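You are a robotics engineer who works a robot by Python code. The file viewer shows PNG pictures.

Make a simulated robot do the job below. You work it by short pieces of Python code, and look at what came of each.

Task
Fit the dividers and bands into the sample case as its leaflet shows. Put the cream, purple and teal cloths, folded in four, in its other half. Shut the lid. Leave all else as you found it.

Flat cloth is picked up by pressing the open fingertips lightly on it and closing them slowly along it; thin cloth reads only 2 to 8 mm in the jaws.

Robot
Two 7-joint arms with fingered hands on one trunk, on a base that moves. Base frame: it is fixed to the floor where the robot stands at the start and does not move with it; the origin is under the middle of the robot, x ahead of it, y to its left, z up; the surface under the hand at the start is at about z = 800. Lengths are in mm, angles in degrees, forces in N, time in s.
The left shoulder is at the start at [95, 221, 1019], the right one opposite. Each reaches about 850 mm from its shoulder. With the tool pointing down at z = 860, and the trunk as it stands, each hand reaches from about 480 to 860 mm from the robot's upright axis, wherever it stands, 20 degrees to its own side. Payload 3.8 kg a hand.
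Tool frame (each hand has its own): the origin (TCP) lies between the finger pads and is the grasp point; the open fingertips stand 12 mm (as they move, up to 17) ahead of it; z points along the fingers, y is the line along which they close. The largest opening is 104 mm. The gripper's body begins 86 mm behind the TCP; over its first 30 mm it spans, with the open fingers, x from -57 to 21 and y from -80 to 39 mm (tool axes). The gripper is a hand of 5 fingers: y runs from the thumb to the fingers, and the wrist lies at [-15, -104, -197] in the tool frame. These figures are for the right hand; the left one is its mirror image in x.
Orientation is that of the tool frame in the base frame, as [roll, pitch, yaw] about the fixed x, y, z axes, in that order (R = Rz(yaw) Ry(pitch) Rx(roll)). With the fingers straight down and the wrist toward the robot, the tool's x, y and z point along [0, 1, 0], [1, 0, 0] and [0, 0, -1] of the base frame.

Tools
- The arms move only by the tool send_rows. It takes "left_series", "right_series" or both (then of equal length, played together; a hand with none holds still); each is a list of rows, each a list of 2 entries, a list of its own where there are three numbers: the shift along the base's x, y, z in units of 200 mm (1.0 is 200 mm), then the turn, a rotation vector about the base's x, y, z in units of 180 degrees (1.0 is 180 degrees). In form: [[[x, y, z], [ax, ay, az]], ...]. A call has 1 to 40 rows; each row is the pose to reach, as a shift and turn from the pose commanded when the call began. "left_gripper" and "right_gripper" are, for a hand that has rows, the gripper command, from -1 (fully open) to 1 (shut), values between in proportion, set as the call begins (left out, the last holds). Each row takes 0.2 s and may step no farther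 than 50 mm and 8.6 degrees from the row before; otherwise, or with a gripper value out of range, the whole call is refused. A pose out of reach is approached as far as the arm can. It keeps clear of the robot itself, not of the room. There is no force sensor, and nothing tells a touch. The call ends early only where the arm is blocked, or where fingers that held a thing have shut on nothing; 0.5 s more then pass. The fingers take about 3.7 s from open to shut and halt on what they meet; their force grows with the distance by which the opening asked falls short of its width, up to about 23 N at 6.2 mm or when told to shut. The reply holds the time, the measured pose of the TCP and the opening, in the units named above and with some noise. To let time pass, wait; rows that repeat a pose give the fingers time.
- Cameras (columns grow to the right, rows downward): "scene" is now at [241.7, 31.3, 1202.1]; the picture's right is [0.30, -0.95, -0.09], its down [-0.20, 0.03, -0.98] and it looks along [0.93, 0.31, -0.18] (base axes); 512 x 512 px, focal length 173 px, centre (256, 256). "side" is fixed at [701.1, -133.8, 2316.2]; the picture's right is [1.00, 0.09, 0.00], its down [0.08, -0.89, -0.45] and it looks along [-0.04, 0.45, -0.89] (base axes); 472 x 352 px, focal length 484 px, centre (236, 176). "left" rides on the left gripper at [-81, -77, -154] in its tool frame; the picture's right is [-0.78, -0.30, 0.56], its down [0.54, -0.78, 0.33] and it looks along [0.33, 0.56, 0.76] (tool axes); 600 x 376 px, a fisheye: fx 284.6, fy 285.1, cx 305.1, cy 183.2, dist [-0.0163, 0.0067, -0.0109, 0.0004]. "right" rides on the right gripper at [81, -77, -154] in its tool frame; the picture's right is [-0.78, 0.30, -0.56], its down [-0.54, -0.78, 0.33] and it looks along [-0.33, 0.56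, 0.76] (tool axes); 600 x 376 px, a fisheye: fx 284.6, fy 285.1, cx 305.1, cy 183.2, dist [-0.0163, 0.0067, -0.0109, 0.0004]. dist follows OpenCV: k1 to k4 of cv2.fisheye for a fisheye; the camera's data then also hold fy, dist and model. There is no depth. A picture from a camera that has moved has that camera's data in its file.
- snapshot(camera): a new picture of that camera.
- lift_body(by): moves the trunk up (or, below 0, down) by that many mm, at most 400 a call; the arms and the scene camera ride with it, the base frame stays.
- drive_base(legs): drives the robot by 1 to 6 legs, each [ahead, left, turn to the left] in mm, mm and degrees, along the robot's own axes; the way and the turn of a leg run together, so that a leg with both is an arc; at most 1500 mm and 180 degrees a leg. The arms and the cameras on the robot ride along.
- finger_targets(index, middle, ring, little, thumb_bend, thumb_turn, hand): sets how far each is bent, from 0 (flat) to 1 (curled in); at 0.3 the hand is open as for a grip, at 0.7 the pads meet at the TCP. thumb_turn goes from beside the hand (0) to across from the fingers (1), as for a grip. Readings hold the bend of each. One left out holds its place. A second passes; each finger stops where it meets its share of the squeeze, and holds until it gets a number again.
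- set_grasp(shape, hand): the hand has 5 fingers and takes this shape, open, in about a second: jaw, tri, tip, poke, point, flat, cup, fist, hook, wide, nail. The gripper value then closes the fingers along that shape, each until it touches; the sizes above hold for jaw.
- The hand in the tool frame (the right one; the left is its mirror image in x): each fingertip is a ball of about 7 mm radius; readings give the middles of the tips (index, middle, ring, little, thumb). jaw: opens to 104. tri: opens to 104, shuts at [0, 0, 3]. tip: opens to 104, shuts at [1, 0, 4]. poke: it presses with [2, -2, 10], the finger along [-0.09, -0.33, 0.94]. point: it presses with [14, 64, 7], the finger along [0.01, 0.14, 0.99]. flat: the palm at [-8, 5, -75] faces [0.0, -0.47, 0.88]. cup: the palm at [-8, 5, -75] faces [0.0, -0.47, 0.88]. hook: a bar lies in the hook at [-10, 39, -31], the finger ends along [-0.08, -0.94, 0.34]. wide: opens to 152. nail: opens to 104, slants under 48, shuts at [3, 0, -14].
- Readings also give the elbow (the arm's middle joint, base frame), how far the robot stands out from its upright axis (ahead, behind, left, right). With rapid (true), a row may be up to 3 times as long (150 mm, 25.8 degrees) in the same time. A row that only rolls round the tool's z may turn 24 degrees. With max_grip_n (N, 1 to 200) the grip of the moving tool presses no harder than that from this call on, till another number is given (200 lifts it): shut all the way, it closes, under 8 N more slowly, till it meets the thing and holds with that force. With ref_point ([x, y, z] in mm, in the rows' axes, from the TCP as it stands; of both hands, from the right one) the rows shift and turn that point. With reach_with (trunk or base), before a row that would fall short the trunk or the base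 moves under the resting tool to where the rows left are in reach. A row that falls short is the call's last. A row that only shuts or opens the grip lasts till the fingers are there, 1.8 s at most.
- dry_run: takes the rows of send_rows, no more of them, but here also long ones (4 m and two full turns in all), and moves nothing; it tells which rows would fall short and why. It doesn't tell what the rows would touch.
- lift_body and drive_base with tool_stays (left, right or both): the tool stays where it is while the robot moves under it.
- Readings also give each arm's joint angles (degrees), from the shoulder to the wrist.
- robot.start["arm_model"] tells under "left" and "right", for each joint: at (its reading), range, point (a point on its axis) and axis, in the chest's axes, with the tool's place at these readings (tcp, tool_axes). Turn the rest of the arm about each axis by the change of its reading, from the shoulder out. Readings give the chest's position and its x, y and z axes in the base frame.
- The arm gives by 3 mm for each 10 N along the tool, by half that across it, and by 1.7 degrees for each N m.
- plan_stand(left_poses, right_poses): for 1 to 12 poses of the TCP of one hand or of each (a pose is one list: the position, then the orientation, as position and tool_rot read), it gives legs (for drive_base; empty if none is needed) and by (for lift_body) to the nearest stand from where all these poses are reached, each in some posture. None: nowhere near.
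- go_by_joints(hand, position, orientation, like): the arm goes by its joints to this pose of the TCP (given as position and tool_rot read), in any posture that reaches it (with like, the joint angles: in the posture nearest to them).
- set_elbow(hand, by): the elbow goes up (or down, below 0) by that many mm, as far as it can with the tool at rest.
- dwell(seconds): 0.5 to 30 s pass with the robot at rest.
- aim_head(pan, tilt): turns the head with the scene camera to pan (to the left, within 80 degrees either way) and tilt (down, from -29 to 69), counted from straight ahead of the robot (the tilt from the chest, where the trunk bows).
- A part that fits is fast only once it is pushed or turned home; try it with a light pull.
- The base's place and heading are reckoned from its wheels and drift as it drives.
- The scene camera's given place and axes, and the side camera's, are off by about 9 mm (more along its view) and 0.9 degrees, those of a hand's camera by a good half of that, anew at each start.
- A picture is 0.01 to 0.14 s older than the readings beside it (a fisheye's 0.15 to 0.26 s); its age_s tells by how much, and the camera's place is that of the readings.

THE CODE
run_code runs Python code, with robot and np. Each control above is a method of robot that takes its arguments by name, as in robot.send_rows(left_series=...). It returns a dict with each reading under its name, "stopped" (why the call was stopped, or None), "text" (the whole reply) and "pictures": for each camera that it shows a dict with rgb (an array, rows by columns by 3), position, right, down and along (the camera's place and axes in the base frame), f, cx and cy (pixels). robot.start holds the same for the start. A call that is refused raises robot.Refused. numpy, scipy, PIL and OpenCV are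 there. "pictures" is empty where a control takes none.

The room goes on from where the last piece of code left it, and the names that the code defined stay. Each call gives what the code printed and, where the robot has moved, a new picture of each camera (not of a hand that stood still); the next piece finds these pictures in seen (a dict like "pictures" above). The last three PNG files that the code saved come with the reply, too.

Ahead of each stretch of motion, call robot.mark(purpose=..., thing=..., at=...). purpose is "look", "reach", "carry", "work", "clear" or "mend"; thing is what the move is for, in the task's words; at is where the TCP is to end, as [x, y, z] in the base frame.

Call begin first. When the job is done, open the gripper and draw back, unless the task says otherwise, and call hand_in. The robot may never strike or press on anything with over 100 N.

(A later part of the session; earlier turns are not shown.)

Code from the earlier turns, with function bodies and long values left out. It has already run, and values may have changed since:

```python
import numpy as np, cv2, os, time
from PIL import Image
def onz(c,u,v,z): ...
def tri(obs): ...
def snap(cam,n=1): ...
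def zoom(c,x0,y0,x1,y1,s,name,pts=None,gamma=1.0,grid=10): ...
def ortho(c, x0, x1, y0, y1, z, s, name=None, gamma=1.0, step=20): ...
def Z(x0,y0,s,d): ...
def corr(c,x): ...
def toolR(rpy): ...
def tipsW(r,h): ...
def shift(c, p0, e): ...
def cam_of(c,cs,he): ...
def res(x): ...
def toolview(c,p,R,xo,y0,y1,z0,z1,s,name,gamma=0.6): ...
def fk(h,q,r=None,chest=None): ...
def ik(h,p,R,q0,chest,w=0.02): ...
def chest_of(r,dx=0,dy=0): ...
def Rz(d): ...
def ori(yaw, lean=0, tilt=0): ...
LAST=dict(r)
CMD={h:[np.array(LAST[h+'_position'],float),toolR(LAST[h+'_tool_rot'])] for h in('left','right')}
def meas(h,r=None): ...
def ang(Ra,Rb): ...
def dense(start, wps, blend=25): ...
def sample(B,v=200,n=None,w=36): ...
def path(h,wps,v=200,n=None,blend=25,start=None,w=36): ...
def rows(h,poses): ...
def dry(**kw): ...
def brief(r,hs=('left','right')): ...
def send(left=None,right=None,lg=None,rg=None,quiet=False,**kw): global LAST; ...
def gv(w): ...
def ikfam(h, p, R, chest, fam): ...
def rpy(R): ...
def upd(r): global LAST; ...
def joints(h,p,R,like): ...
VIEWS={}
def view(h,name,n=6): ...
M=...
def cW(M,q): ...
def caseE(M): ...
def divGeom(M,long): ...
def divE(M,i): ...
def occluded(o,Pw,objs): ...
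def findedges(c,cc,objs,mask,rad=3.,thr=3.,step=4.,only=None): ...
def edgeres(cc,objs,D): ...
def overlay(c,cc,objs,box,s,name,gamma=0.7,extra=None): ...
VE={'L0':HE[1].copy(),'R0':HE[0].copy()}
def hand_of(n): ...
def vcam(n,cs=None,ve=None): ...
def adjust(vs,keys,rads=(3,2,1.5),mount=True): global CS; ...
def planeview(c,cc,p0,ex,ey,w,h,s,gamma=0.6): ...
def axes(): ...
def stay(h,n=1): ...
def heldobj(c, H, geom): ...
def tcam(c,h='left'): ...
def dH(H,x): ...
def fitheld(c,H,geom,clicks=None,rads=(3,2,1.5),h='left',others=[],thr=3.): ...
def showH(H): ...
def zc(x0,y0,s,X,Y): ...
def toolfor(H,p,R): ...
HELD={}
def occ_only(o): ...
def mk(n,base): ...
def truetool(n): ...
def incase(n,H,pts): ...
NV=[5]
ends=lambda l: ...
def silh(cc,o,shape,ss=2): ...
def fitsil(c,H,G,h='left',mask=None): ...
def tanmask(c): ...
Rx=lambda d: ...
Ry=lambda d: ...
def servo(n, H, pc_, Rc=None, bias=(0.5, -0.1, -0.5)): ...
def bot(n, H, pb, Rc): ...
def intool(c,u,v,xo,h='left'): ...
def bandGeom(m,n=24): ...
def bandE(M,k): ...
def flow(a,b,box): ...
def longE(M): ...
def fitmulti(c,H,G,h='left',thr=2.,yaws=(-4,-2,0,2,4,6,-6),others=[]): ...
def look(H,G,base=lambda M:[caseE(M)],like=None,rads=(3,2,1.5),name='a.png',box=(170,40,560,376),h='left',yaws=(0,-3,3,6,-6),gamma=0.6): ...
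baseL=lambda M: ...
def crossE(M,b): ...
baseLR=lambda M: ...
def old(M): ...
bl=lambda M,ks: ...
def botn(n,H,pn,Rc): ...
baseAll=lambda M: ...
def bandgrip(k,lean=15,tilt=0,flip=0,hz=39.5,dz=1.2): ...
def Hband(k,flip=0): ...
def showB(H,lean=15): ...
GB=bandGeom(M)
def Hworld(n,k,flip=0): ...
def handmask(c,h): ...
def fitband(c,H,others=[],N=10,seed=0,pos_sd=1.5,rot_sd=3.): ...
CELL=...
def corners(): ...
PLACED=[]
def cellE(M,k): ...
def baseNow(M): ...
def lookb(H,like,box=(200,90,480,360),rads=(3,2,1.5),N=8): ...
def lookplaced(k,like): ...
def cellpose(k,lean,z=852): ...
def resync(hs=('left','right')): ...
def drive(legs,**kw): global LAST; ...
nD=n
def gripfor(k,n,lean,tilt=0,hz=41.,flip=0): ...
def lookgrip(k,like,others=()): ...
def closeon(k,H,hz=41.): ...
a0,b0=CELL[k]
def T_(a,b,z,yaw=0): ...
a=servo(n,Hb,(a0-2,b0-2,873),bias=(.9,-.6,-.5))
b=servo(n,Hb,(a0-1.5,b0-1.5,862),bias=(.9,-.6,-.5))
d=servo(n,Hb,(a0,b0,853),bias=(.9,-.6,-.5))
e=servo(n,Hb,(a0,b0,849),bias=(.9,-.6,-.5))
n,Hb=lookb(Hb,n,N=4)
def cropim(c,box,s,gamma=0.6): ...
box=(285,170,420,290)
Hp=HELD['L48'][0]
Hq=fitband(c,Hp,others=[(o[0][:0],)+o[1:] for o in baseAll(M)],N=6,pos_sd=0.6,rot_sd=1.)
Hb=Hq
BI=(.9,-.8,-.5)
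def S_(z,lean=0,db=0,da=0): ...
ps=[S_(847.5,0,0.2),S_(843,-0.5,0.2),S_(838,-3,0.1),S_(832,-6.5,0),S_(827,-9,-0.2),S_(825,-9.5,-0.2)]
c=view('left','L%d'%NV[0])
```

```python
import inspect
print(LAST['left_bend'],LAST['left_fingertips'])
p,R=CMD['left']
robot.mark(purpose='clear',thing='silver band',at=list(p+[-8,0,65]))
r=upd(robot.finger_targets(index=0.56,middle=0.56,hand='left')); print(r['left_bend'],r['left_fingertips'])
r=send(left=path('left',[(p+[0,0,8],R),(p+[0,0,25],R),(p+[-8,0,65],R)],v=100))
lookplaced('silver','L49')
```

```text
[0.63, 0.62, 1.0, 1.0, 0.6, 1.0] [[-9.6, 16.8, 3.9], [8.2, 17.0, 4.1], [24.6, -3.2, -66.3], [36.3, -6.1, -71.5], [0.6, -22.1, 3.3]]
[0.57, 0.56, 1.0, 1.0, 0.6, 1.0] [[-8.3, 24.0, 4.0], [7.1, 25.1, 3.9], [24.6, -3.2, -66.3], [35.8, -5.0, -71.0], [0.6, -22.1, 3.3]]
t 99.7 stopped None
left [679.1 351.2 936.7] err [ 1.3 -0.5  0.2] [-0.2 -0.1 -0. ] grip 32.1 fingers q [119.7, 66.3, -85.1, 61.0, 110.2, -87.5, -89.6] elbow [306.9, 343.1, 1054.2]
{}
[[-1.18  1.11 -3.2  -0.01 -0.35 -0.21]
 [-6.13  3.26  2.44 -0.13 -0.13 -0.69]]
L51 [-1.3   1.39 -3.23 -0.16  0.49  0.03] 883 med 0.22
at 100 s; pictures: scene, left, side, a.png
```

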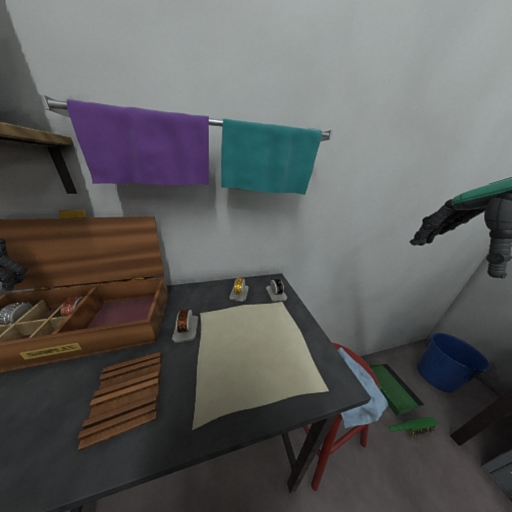

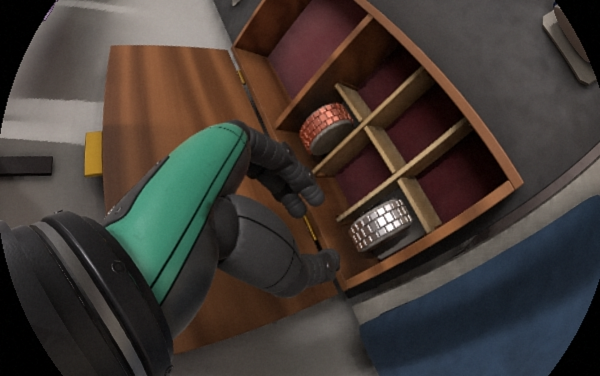

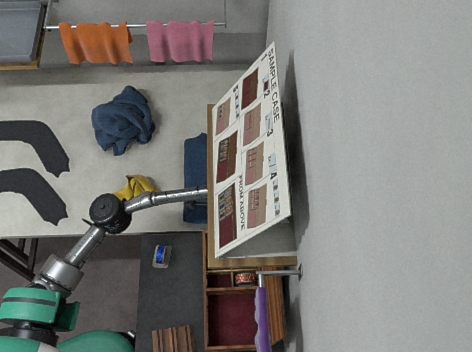

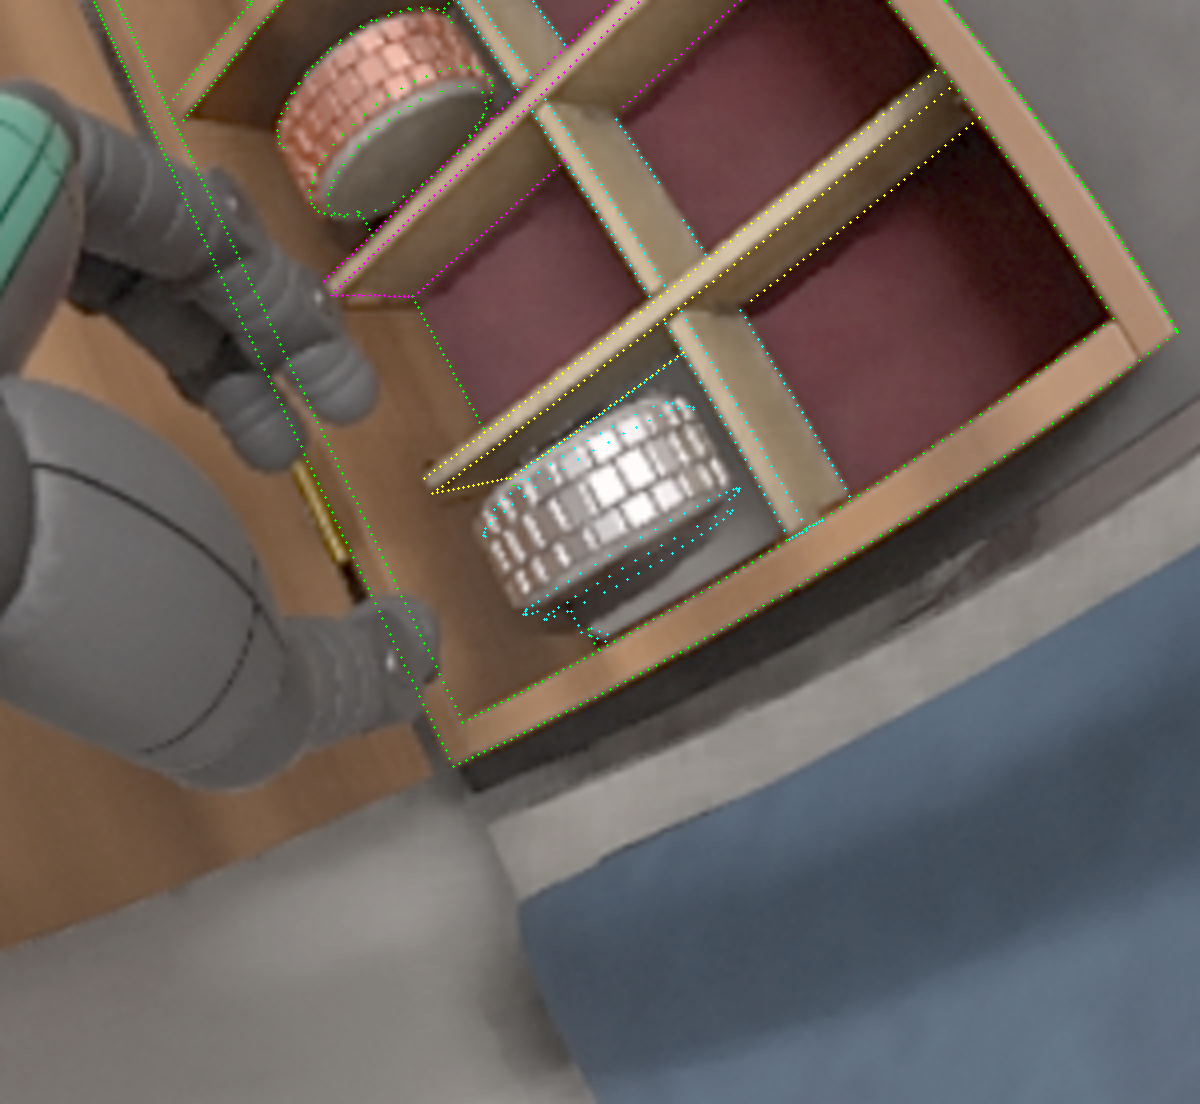

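```python
PLACED.append('silver')
k='gold'
pg,Rg=gripfor(k,nD,20,0)
print(pg,Rg)
p,R=CMD['left']
W=np.array([15,-104,-197.])
zt=Rg[:,2]
wps=[(np.array([640,270,945.]),ori(-88,15,0)),(np.array([640,-60,935.]),ori(-100,19,0)),(pg-zt*65+[-10,3,0],Rg),(pg-zt*35,Rg),(pg,Rg)]
ps=path('left',wps,v=230)
print(len(ps))
for q,Rq in ps: print(q,q+Rq@W)
print(dry(left=ps))
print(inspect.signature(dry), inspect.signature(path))
```

```text
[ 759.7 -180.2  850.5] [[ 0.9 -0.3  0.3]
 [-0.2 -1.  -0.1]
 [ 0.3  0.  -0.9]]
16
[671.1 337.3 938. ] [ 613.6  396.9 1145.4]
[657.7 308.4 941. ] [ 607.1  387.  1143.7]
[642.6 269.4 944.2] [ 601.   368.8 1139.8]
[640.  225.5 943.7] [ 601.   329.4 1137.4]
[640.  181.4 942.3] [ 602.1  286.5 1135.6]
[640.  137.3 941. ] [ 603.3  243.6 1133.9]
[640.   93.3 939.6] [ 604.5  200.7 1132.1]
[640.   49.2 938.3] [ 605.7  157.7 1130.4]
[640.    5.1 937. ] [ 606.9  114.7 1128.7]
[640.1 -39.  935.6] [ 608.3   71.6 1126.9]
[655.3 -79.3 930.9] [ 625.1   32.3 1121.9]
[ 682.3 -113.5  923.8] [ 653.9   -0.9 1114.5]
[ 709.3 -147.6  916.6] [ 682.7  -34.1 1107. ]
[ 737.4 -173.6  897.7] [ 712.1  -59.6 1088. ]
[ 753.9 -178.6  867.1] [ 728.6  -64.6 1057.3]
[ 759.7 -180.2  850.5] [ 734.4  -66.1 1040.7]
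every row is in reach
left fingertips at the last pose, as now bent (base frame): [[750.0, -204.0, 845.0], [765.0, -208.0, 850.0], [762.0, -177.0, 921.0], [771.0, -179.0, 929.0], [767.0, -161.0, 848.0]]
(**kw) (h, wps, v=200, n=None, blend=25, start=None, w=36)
at 100 s; pictures: scene, side
```

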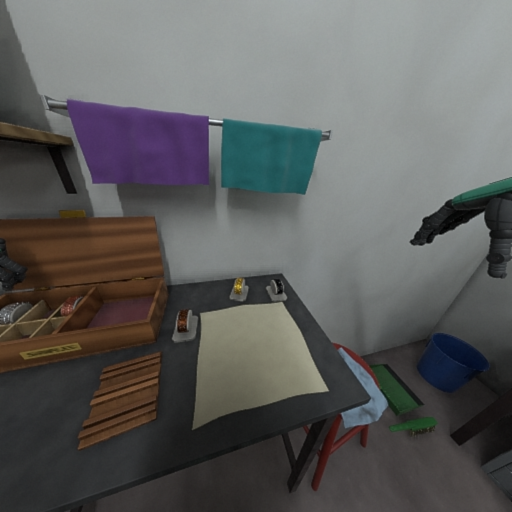

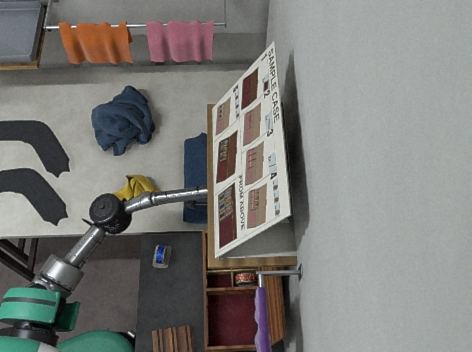

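```python
wps=[(np.array([640,270,945.]),ori(-88,15,0)),(np.array([640,60,930.]),ori(-96,19,0)),(np.array([660,-110,905.]),ori(-102,20,0)),(pg-zt*52+[-14,3,-2],Rg),(pg-zt*30,Rg),(pg,Rg)]
ps=path('left',wps,v=230)
for q,Rq in ps[-7:]: print(q,q+Rq@W)
robot.mark(purpose='reach',thing='gold band',at=list(pg))
r=send(left=ps,lg=gv(48),max_grip_n=10)
n,Hb=lookgrip('gold',nD,['black'])
```

```text
[650.8 -31.4 916.6] [ 616.4   79.6 1107.2]
[655.8 -74.1 910.3] [ 623.5   37.9 1100.7]
[ 668.  -114.9  904.5] [ 638.    -2.  1094.7]
[ 698.6 -145.4  900.7] [ 671.1  -31.8 1090.9]
[ 731.8 -171.3  892. ] [ 706.3  -57.2 1082.3]
[ 753.8 -178.6  866.8] [ 728.5  -64.5 1057. ]
[ 759.7 -180.2  850.5] [ 734.4  -66.1 1040.7]
t 103.5 stopped None
left [ 760.3 -181.6  849.9] err [ 0.6 -1.4 -0.6] [ 0.2 -0.  -0.1] grip 47.1 tri q [108.3, 10.5, -87.7, 48.4, 118.8, -62.9, -80.1] elbow [457.8, 110.8, 1027.1]
L52 VE [-2.13, 1.86, -1.61, 0.03, 0.07, -0.27]
band in tool: grip point [-2.07 -0.7  41.1 ] turn [-0.18  4.93  0.39]
at 104 s; pictures: scene, left, side, a.png
```

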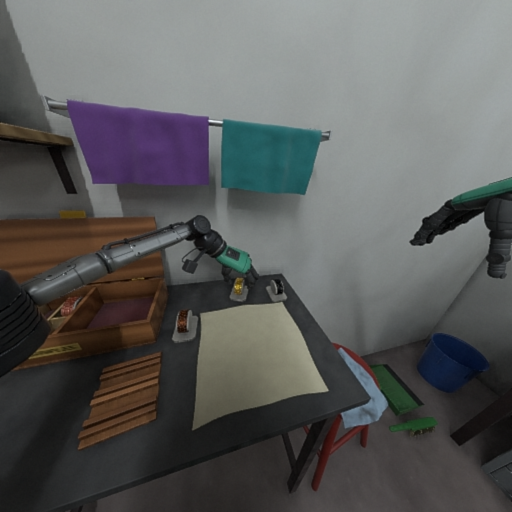

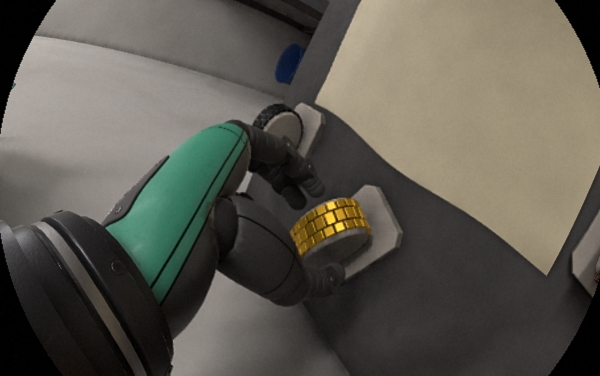

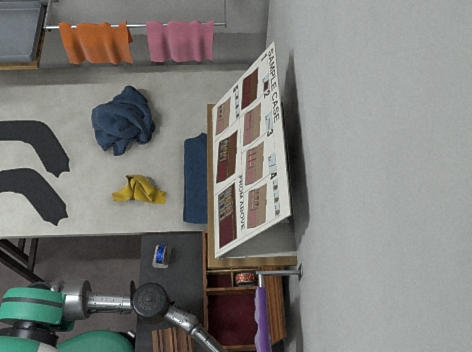

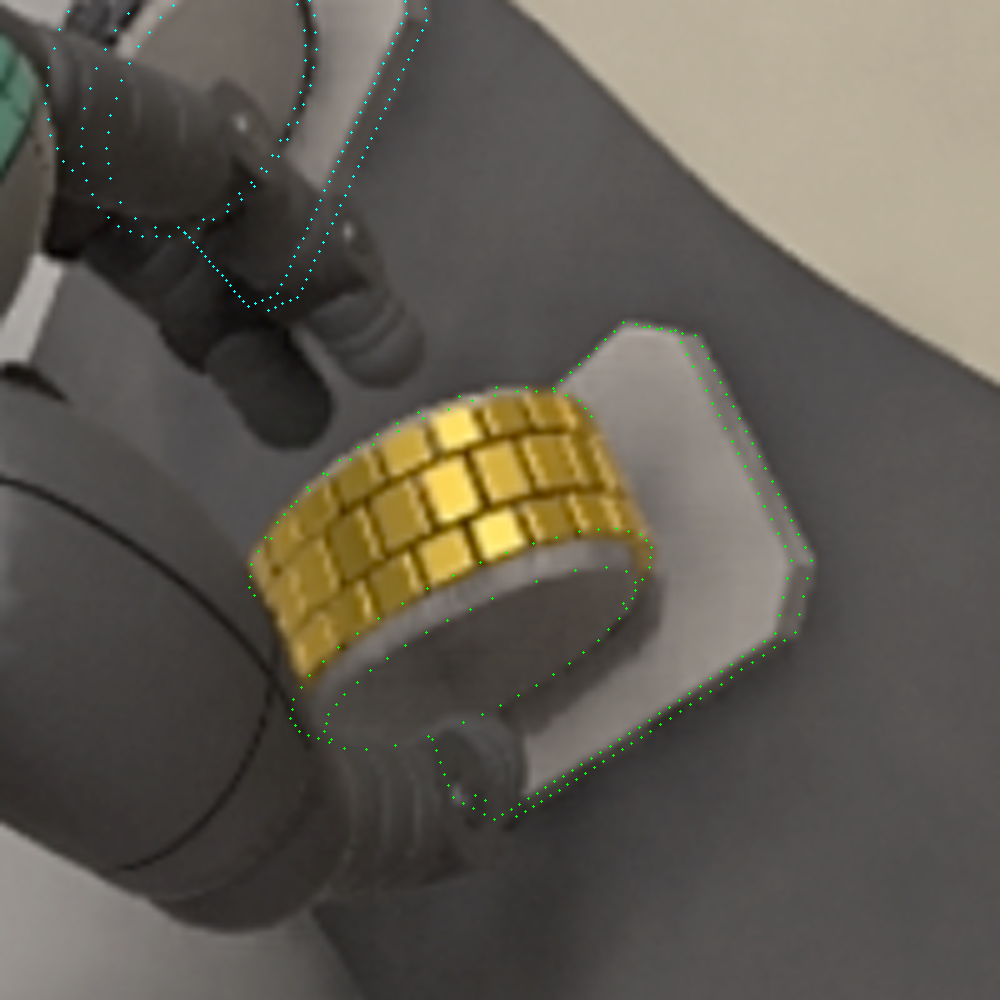

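```python
Hb,r=closeon('gold',Hb); print(r['left_grip_width'])
a0,b0=CELL['gold']
p,R=CMD['left']
pt,Rt=toolfor(Hb,cW(M,(a0,b0,880)),Rz(M['cth']))
pt=pt-np.array([-1.3,1.3,-3.0])
print(pt)
wps=[(p+[-3,0,14],R),(p+[-30,10,45],R),(np.array([690,-100,915.]),ori(-98,20,0)),(np.array([672,30,938.]),ori(-90,20,0)),(pt+[-8,-50,14],Rt),(pt+[0,0,12],Rt),(pt,Rt)]
ps=path('left',wps,v=200)
for q,Rq in ps: print(q,q+Rq@W, q+Rq@Hb[1])
print(dry(left=ps))
```

```text
t 105.1 stopped None
left [ 763.2 -181.   850.1] err [ 1.4 -0.7 -0.3] [ 0.2 -0.  -0. ] grip 20.4 tri q [108.2, 9.9, -87.4, 47.1, 118.9, -63.3, -80.8] elbow [459.1, 108.1, 1027.1]
[[-9.1, 18.2, 3.9], [8.8, 16.6, 4.9], [24.3, -7.1, -58.0], [35.7, -8.5, -65.4], [-0.2, -20.8, 2.7]] [0.61, 0.62, 0.97, 0.98, 0.61, 1.0]
20.4
[691.9 300.7 927.1]
[ 756.6 -179.2  864.5] [ 731.3  -65.1 1054.7] [ 757.9 -178.9  820.4]
[ 738.2 -171.1  887.2] [ 712.6  -57.1 1077.4] [ 739.6 -170.7  843.1]
[ 716.5 -144.6  902.6] [ 686.4  -31.7 1092.8] [ 717.8 -144.2  858.5]
[ 697.9 -112.5  911.4] [ 662.    -1.4 1101.7] [ 699.2 -112.1  867.3]
[686.8 -77.  919.1] [ 645.8   32.4 1109.3] [688.1 -76.5 875. ]
[681.7 -39.8 925.6] [ 636.3   67.9 1115.9] [682.9 -39.2 881.5]
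[676.5  -2.6 932.2] [ 626.9  103.2 1122.5] [677.7  -2.  888.1]
[673.   35.  937.4] [ 619.7  138.9 1127.7] [674.2  35.7 893.3]
[674.3  73.1 938.6] [ 618.5  175.6 1128.9] [675.5  73.8 894.5]
[676.4 111.1 939.1] [ 618.4  212.3 1129.5] [677.5 111.9 895. ]
[678.4 149.2 939.7] [ 618.3  249.  1130.2] [679.5 150.  895.6]
[680.5 187.3 940.2] [ 618.2  285.6 1130.8] [681.5 188.2 896.1]
[682.5 225.4 940.7] [ 618.2  322.2 1131.4] [683.5 226.3 896.6]
[686.1 263.3 940.5] [ 620.5  359.2 1131.2] [687.1 264.3 896.4]
[690.7 293.2 937.3] [ 625.  389. 1128.] [691.7 294.2 893.2]
[691.9 300.7 927.1] [ 626.2  396.5 1117.8] [692.9 301.6 883. ]
every row is in reach
left fingertips at the last pose, as now bent (base frame): [[688.0, 281.0, 920.0], [705.0, 284.0, 925.0], [695.0, 307.0, 991.0], [703.0, 309.0, 1000.0], [691.0, 321.0, 924.0]]
at 105 s; pictures: scene, left, side
```

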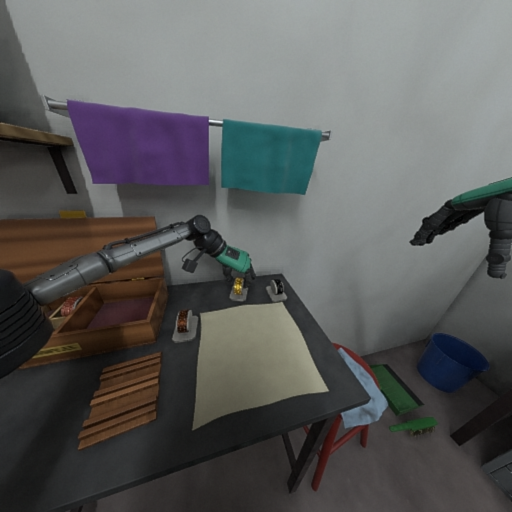

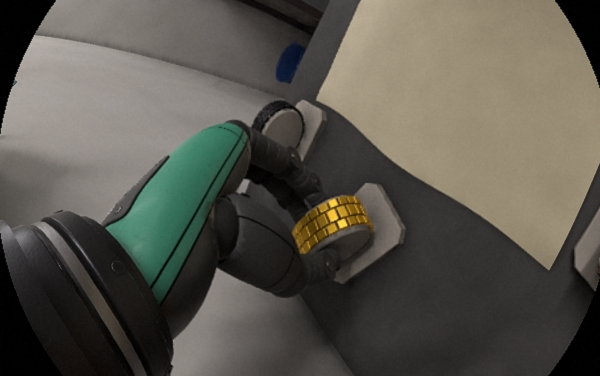

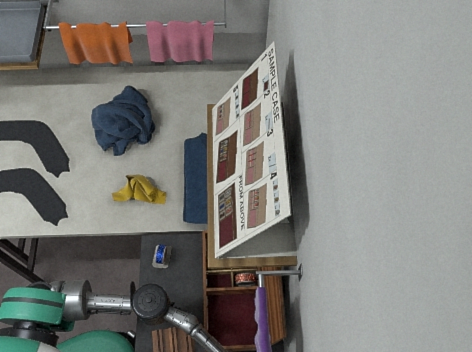

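```python
robot.mark(purpose='carry',thing='gold band',at=list(pt-[0,0,62]))
r=send(left=ps)
n,Hb=lookb(Hb,[0.5,0.5,-2,-.2,.4,0],rads=(4,3,2,1.5))
```

```text
t 108.8 stopped None
left [692.5 299.9 926.5] err [ 0.6 -0.8 -0.6] [-0.1  0.  -0.1] grip 20.4 tri q [116.8, 66.0, -85.6, 61.6, 123.5, -83.2, -92.1] elbow [309.9, 342.1, 1044.1]
scores [2877, 2874, 2870, 2862, 2862, 2862, 2859, 2802]
band in tool: grip point [ 0.91 -1.37 40.82] turn [0.39 5.03 1.9 ]
L53 VE [-0.66  2.22 -1.62 -0.27  0.38 -0.04] base middle [ 41.12  84.91 880.96] turn [0.19 0.54 1.37]
 left edge b [112.03 110.58] right edge b [59.23 57.79] ends a [78.49  3.75] z [880.76 881.33 880.58 881.16 880.61 881.31]
at 109 s; pictures: scene, left, side, a.png
```

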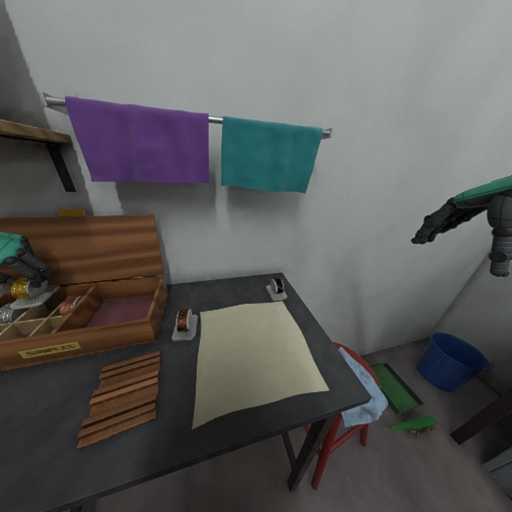

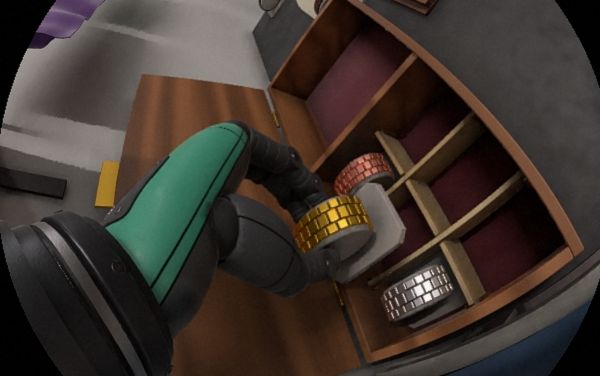

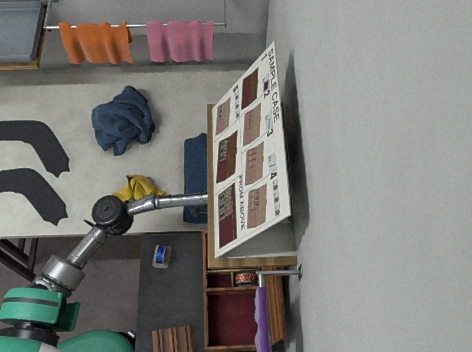

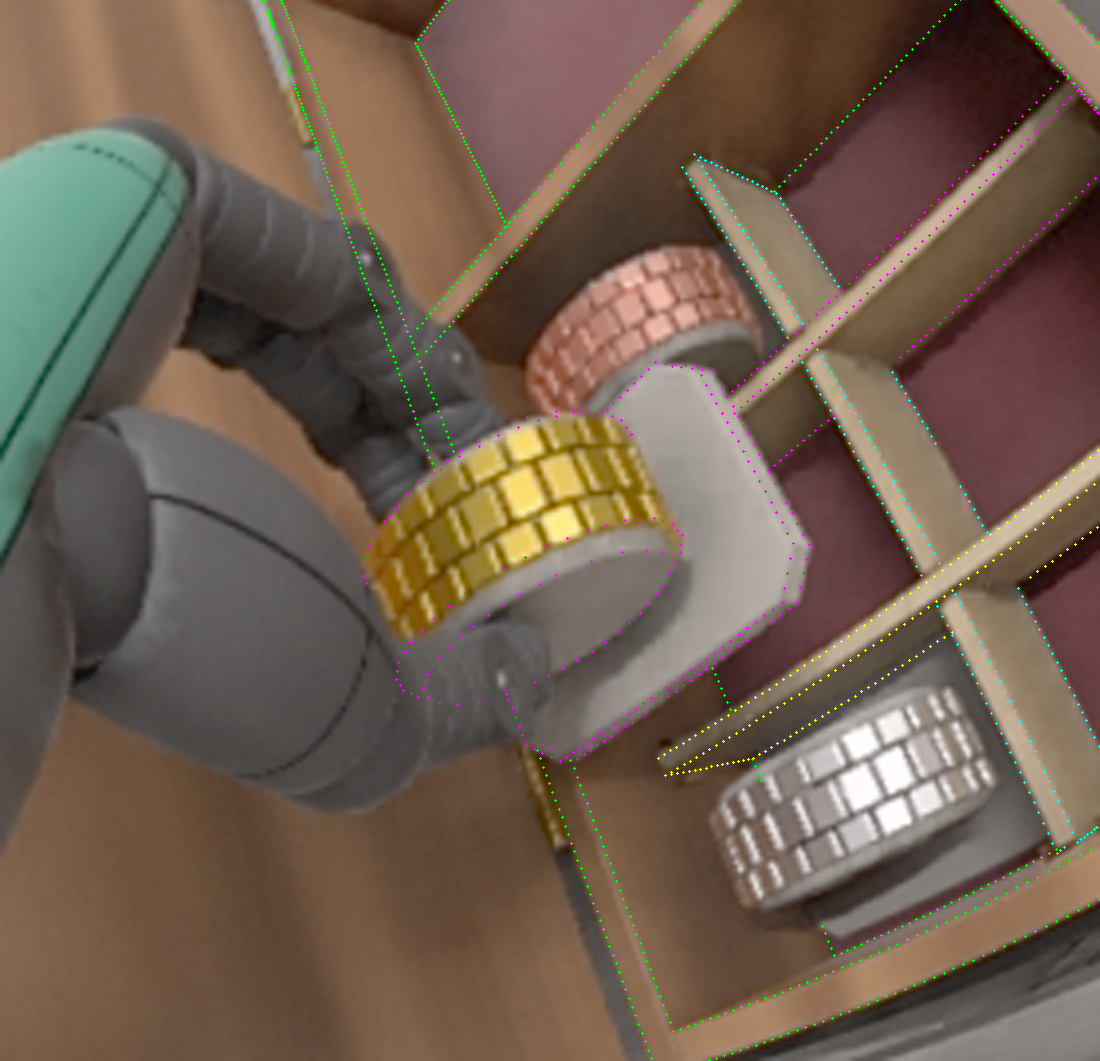

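```python
BI=(.8,-.8,-.5)
ps=path('left',[S_(872,0,0,-0.8),S_(849,0,0,-0.5)],v=80,blend=5)
r=send(left=ps)
n,Hb=lookb(Hb,n)
```

```text
t 110.5 stopped None
left [691.9 299.2 894.8] err [ 0.9 -0.4 -0.2] [0.1 0.2 0.1] grip 20.4 tri q [113.3, 67.3, -87.3, 63.3, 125.3, -79.5, -95.6] elbow [304.9, 345.2, 1038.0]
scores [3138, 3128, 3125, 3102, 2616, 2509, 2491, 2438]
band in tool: grip point [ 0.93 -1.23 41.1 ] turn [-0.07  4.77  1.91]
L54 VE [-1.33  2.08 -2.27 -0.17  0.39 -0.04] base middle [ 40.26  83.76 848.32] turn [-0.28 -0.12  0.13]
 left edge b [110.23 110.1 ] right edge b [57.42 57.29] ends a [77.64  2.88] z [848.25 848.12 848.51 848.38 848.39 848.24]
at 111 s; pictures: scene, left, side, a.png
```

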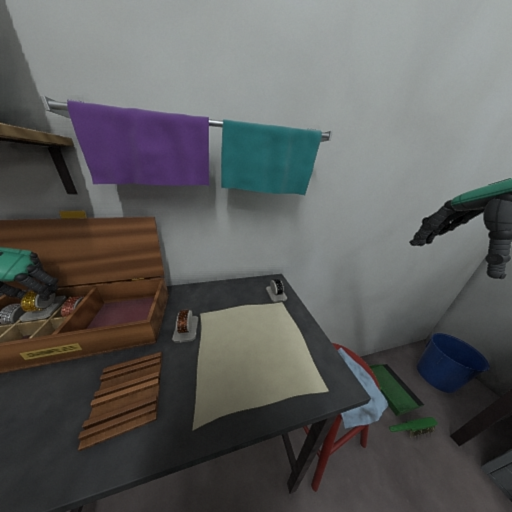

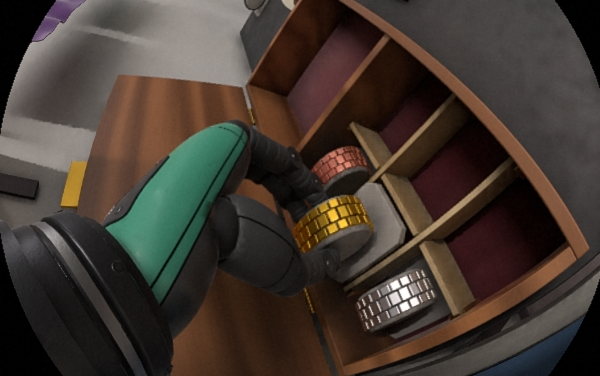

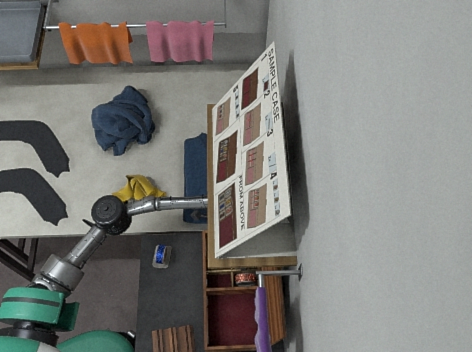

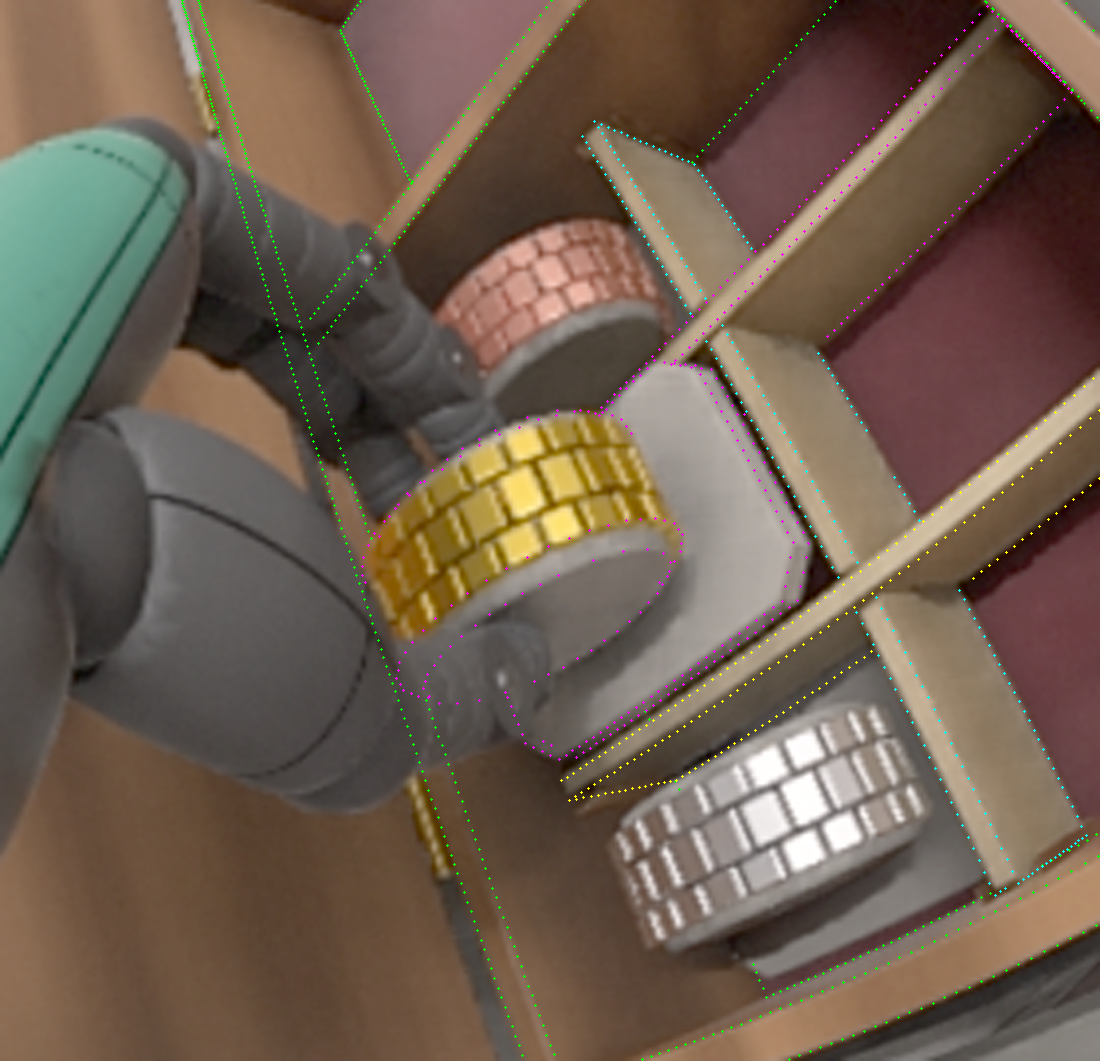

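```python
ps=[S_(843,0,0,0),S_(834),S_(824),S_(816)]
r=send(left=ps)
n,Hb=lookb(Hb,n)
```

```text
t 111.7 stopped None
left [693.6 299.3 862.9] err [ 1.5 -0.7 -0.1] [-0.3 -0.2  0.1] grip 21.4 tri q [109.2, 67.7, -87.0, 63.8, 126.0, -76.3, -97.9] elbow [304.1, 346.1, 1027.9]
scores [1253, 1251, 1235, 1222, 1220, 1220, 1217, 1186]
band in tool: grip point [-0.09 -0.88 41.76] turn [1.31 8.05 1.65]
L55 VE [-1.91  2.3   1.39 -0.13  0.32  0.05] base middle [ 40.12  84.67 819.51] turn [1.19 3.07 0.02]
 left edge b [111.09 111.04] right edge b [58.29 58.24] ends a [77.45  2.79] z [818.44 821.68 817.34 820.58 817.51 821.51]
at 112 s; pictures: scene, left, side, a.png
```

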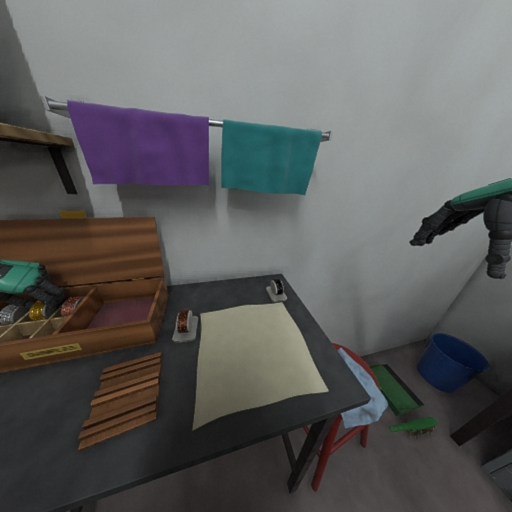

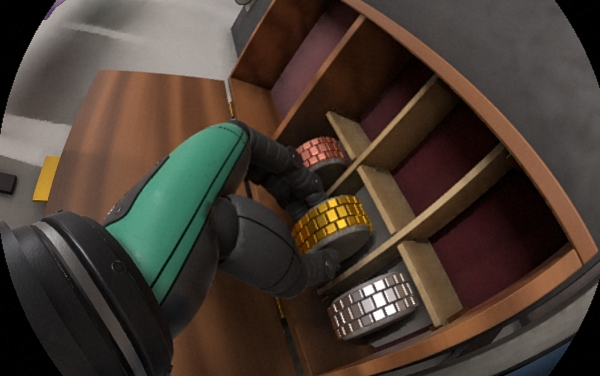

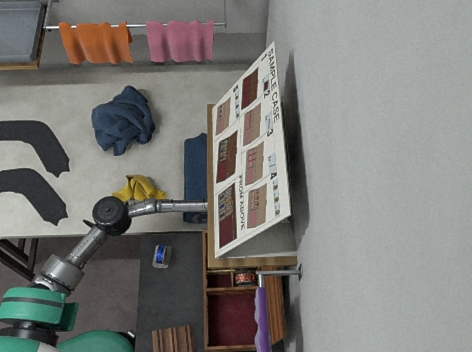

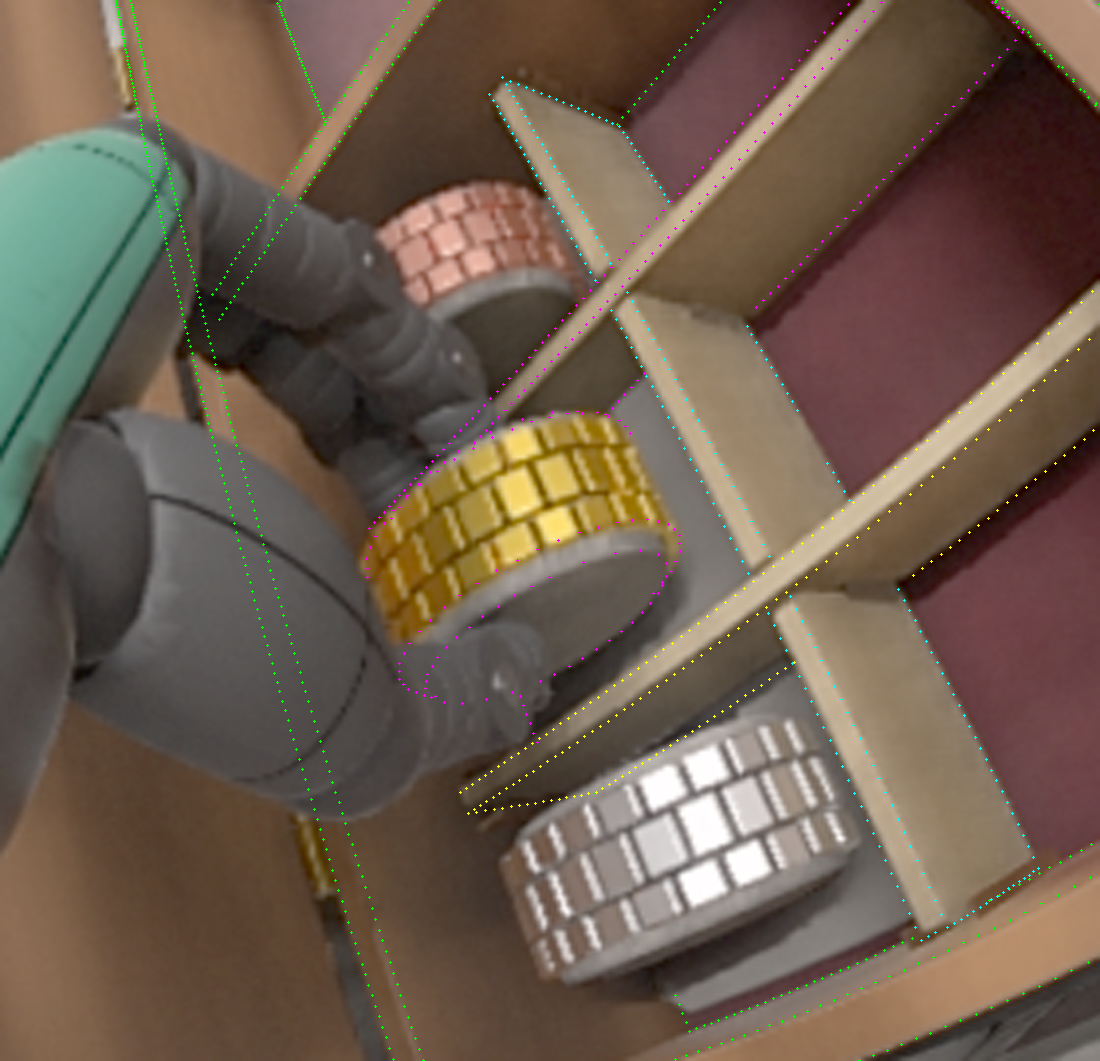

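```python
p,R=CMD['left']
robot.mark(purpose='clear',thing='gold band',at=list(p+[-15,0,65]))
r=send(left=stay('left',1),lg=gv(33))
r=send(left=path('left',[(p+[0,0,10],R),(p+[-2,0,28],R),(p+[-15,0,65],R)],v=120))
lookplaced('gold','L54')
```

```text
t 113.2 stopped None
left [693.1 299.8 862.6] err [ 1.  -0.2 -0.4] [-0.3 -0.2  0.2] grip 33.6 tri q [109.1, 67.8, -87.0, 64.0, 126.1, -76.2, -97.9] elbow [304.1, 346.1, 1027.9]
t 114.7 stopped None
left [678.3 299.4 927.6] err [ 1.2 -0.6 -0.4] [-0.2 -0.2  0.2] grip 33.8 tri q [114.7, 69.1, -83.1, 65.9, 123.0, -83.2, -92.0] elbow [296.0, 349.0, 1042.0]
{}
[[-1.18  1.11 -3.2  -0.01 -0.35 -0.21]
 [-6.13  3.26  2.44 -0.13 -0.13 -0.69]]
L56 [-0.38  1.74 -3.52 -0.15  0.57 -0.03] 997 med 0.3
at 115 s; pictures: scene, left, side, a.png
```

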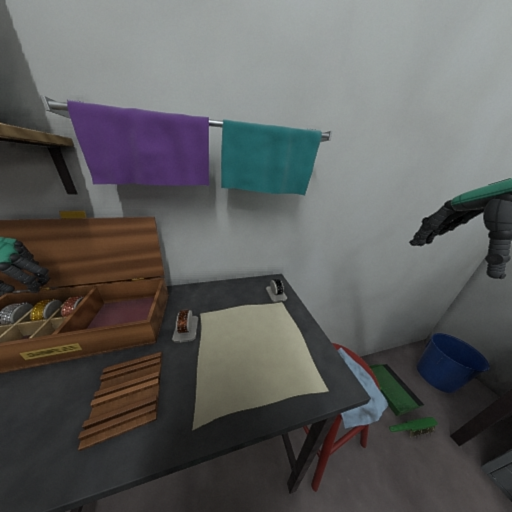

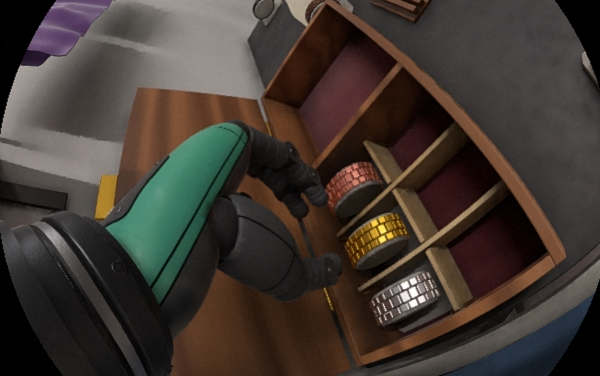

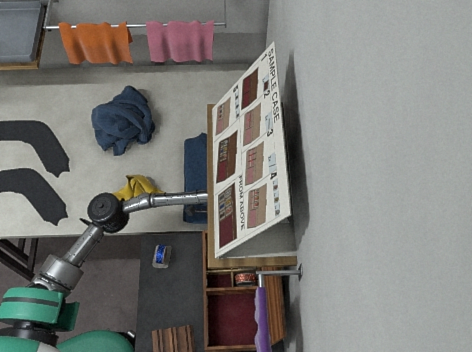

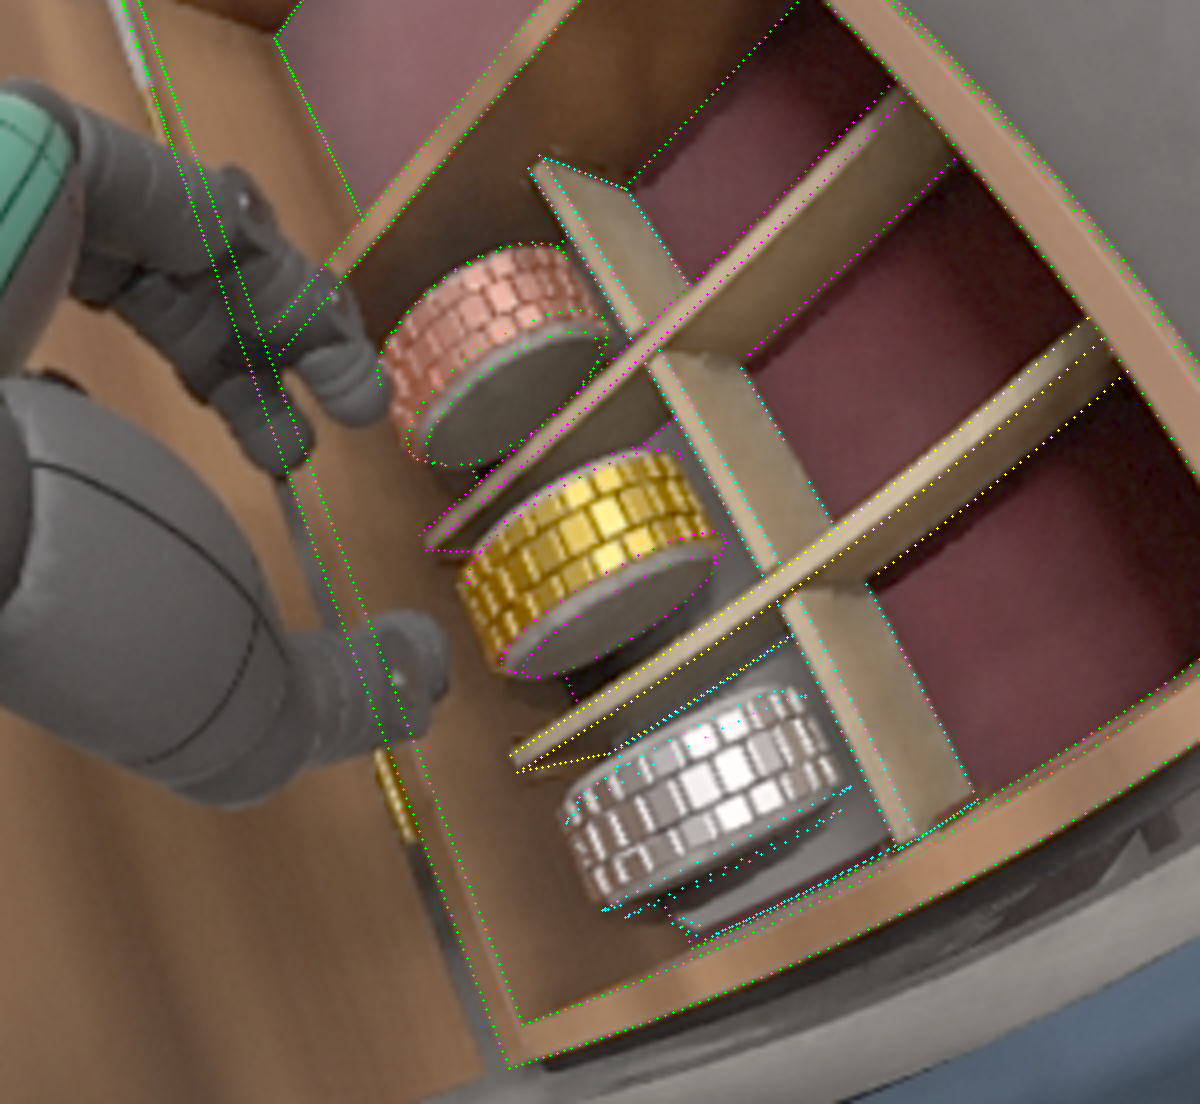

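```python
PLACED.append('gold')
k='brown'
pg,Rg=gripfor(k,nD,15,3)
zt=Rg[:,2]
wps=[(np.array([655,230,932.]),ori(-84,18,1)),(pg+[-6,25,72],Rg),(pg+[-3,0,50],Rg),(pg+[-1,0,25],Rg),(pg,Rg)]
ps=path('left',wps,v=200)
for q,Rq in ps: print(q,q+Rq@W)
print(dry(left=ps))
robot.mark(purpose='reach',thing='brown band',at=list(pg))
r=send(left=ps,lg=gv(46),max_grip_n=10)
n,Hb=lookgrip('brown',nD,[])
```

```text
[672.6 285.5 928.8] [ 610.1  383.7 1119.4]
[663.4 256.6 930.5] [ 603.8  356.8 1120.9]
[654.1 219.8 931.4] [ 597.8  322.3 1121.6]
[649.  182.2 930.1] [ 595.4  286.5 1120.2]
[644.3 144.6 928.7] [ 593.4  250.6 1118.5]
[639.5 107.  927.2] [ 591.5  214.7 1116.8]
[634.8  69.3 925.7] [ 589.5  178.7 1115.1]
[630.1  31.7 924.3] [ 587.6  142.7 1113.3]
[626.2  -5.7 920.1] [ 586.2  106.7 1108.8]
[627.9 -32.6 895.6] [ 588.6   80.2 1084.3]
[630.  -36.1 865.8] [ 590.8   76.6 1054.4]
[630.7 -36.1 850.6] [ 591.4   76.6 1039.3]
every row is in reach
left fingertips at the last pose, as now bent (base frame): [[624.0, -60.0, 845.0], [642.0, -60.0, 850.0], [641.0, -27.0, 911.0], [650.0, -24.0, 919.0], [632.0, -12.0, 846.0]]
t 117.4 stopped None
left [631.7 -37.2 849.9] err [ 1.  -1.1 -0.7] [ 0.2 -0.1  0.1] grip 45.3 tri q [111.8, 54.7, -92.3, 104.8, 110.1, -51.7, -49.1] elbow [359.2, 308.1, 1034.1]
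L57 VE [-0.94, 2.71, 2.37, -0.01, -0.02, -0.06]
band in tool: grip point [-0.52  1.1  44.97] turn [2.71 0.12 0.74]
at 117 s; pictures: scene, left, side, a.png
```

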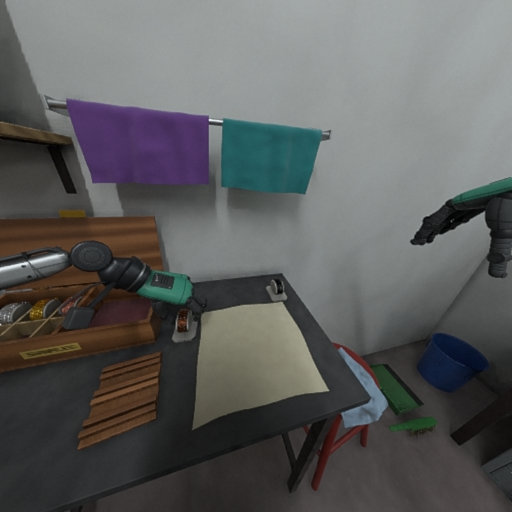

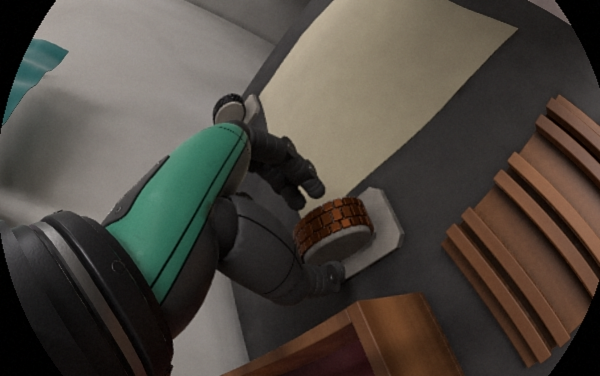

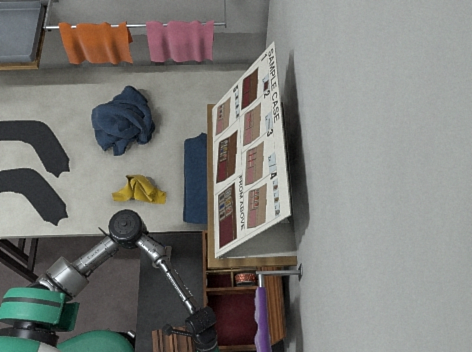

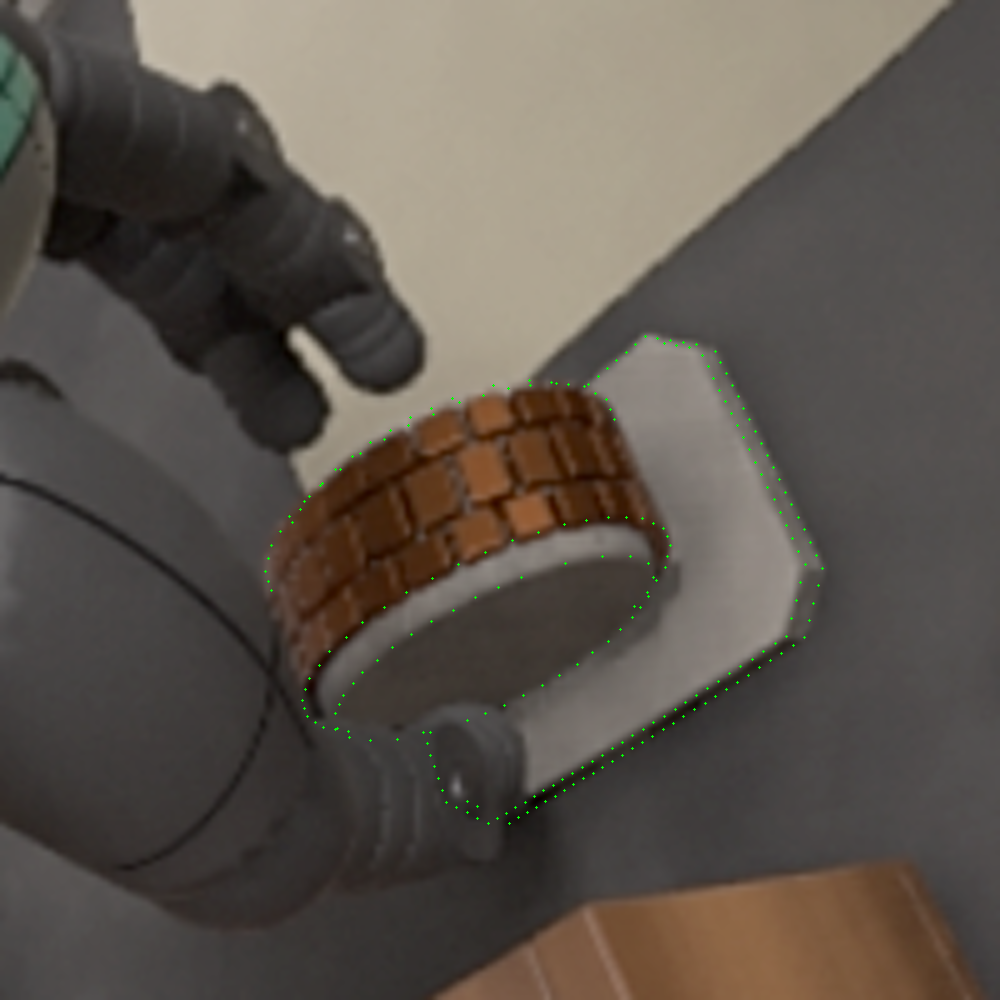

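```python
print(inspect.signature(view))
n,Hb=lookgrip('brown',nD,[])
```

```text
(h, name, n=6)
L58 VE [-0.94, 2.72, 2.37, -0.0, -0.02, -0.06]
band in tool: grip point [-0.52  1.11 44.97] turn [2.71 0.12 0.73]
at 117 s; pictures: a.png
```

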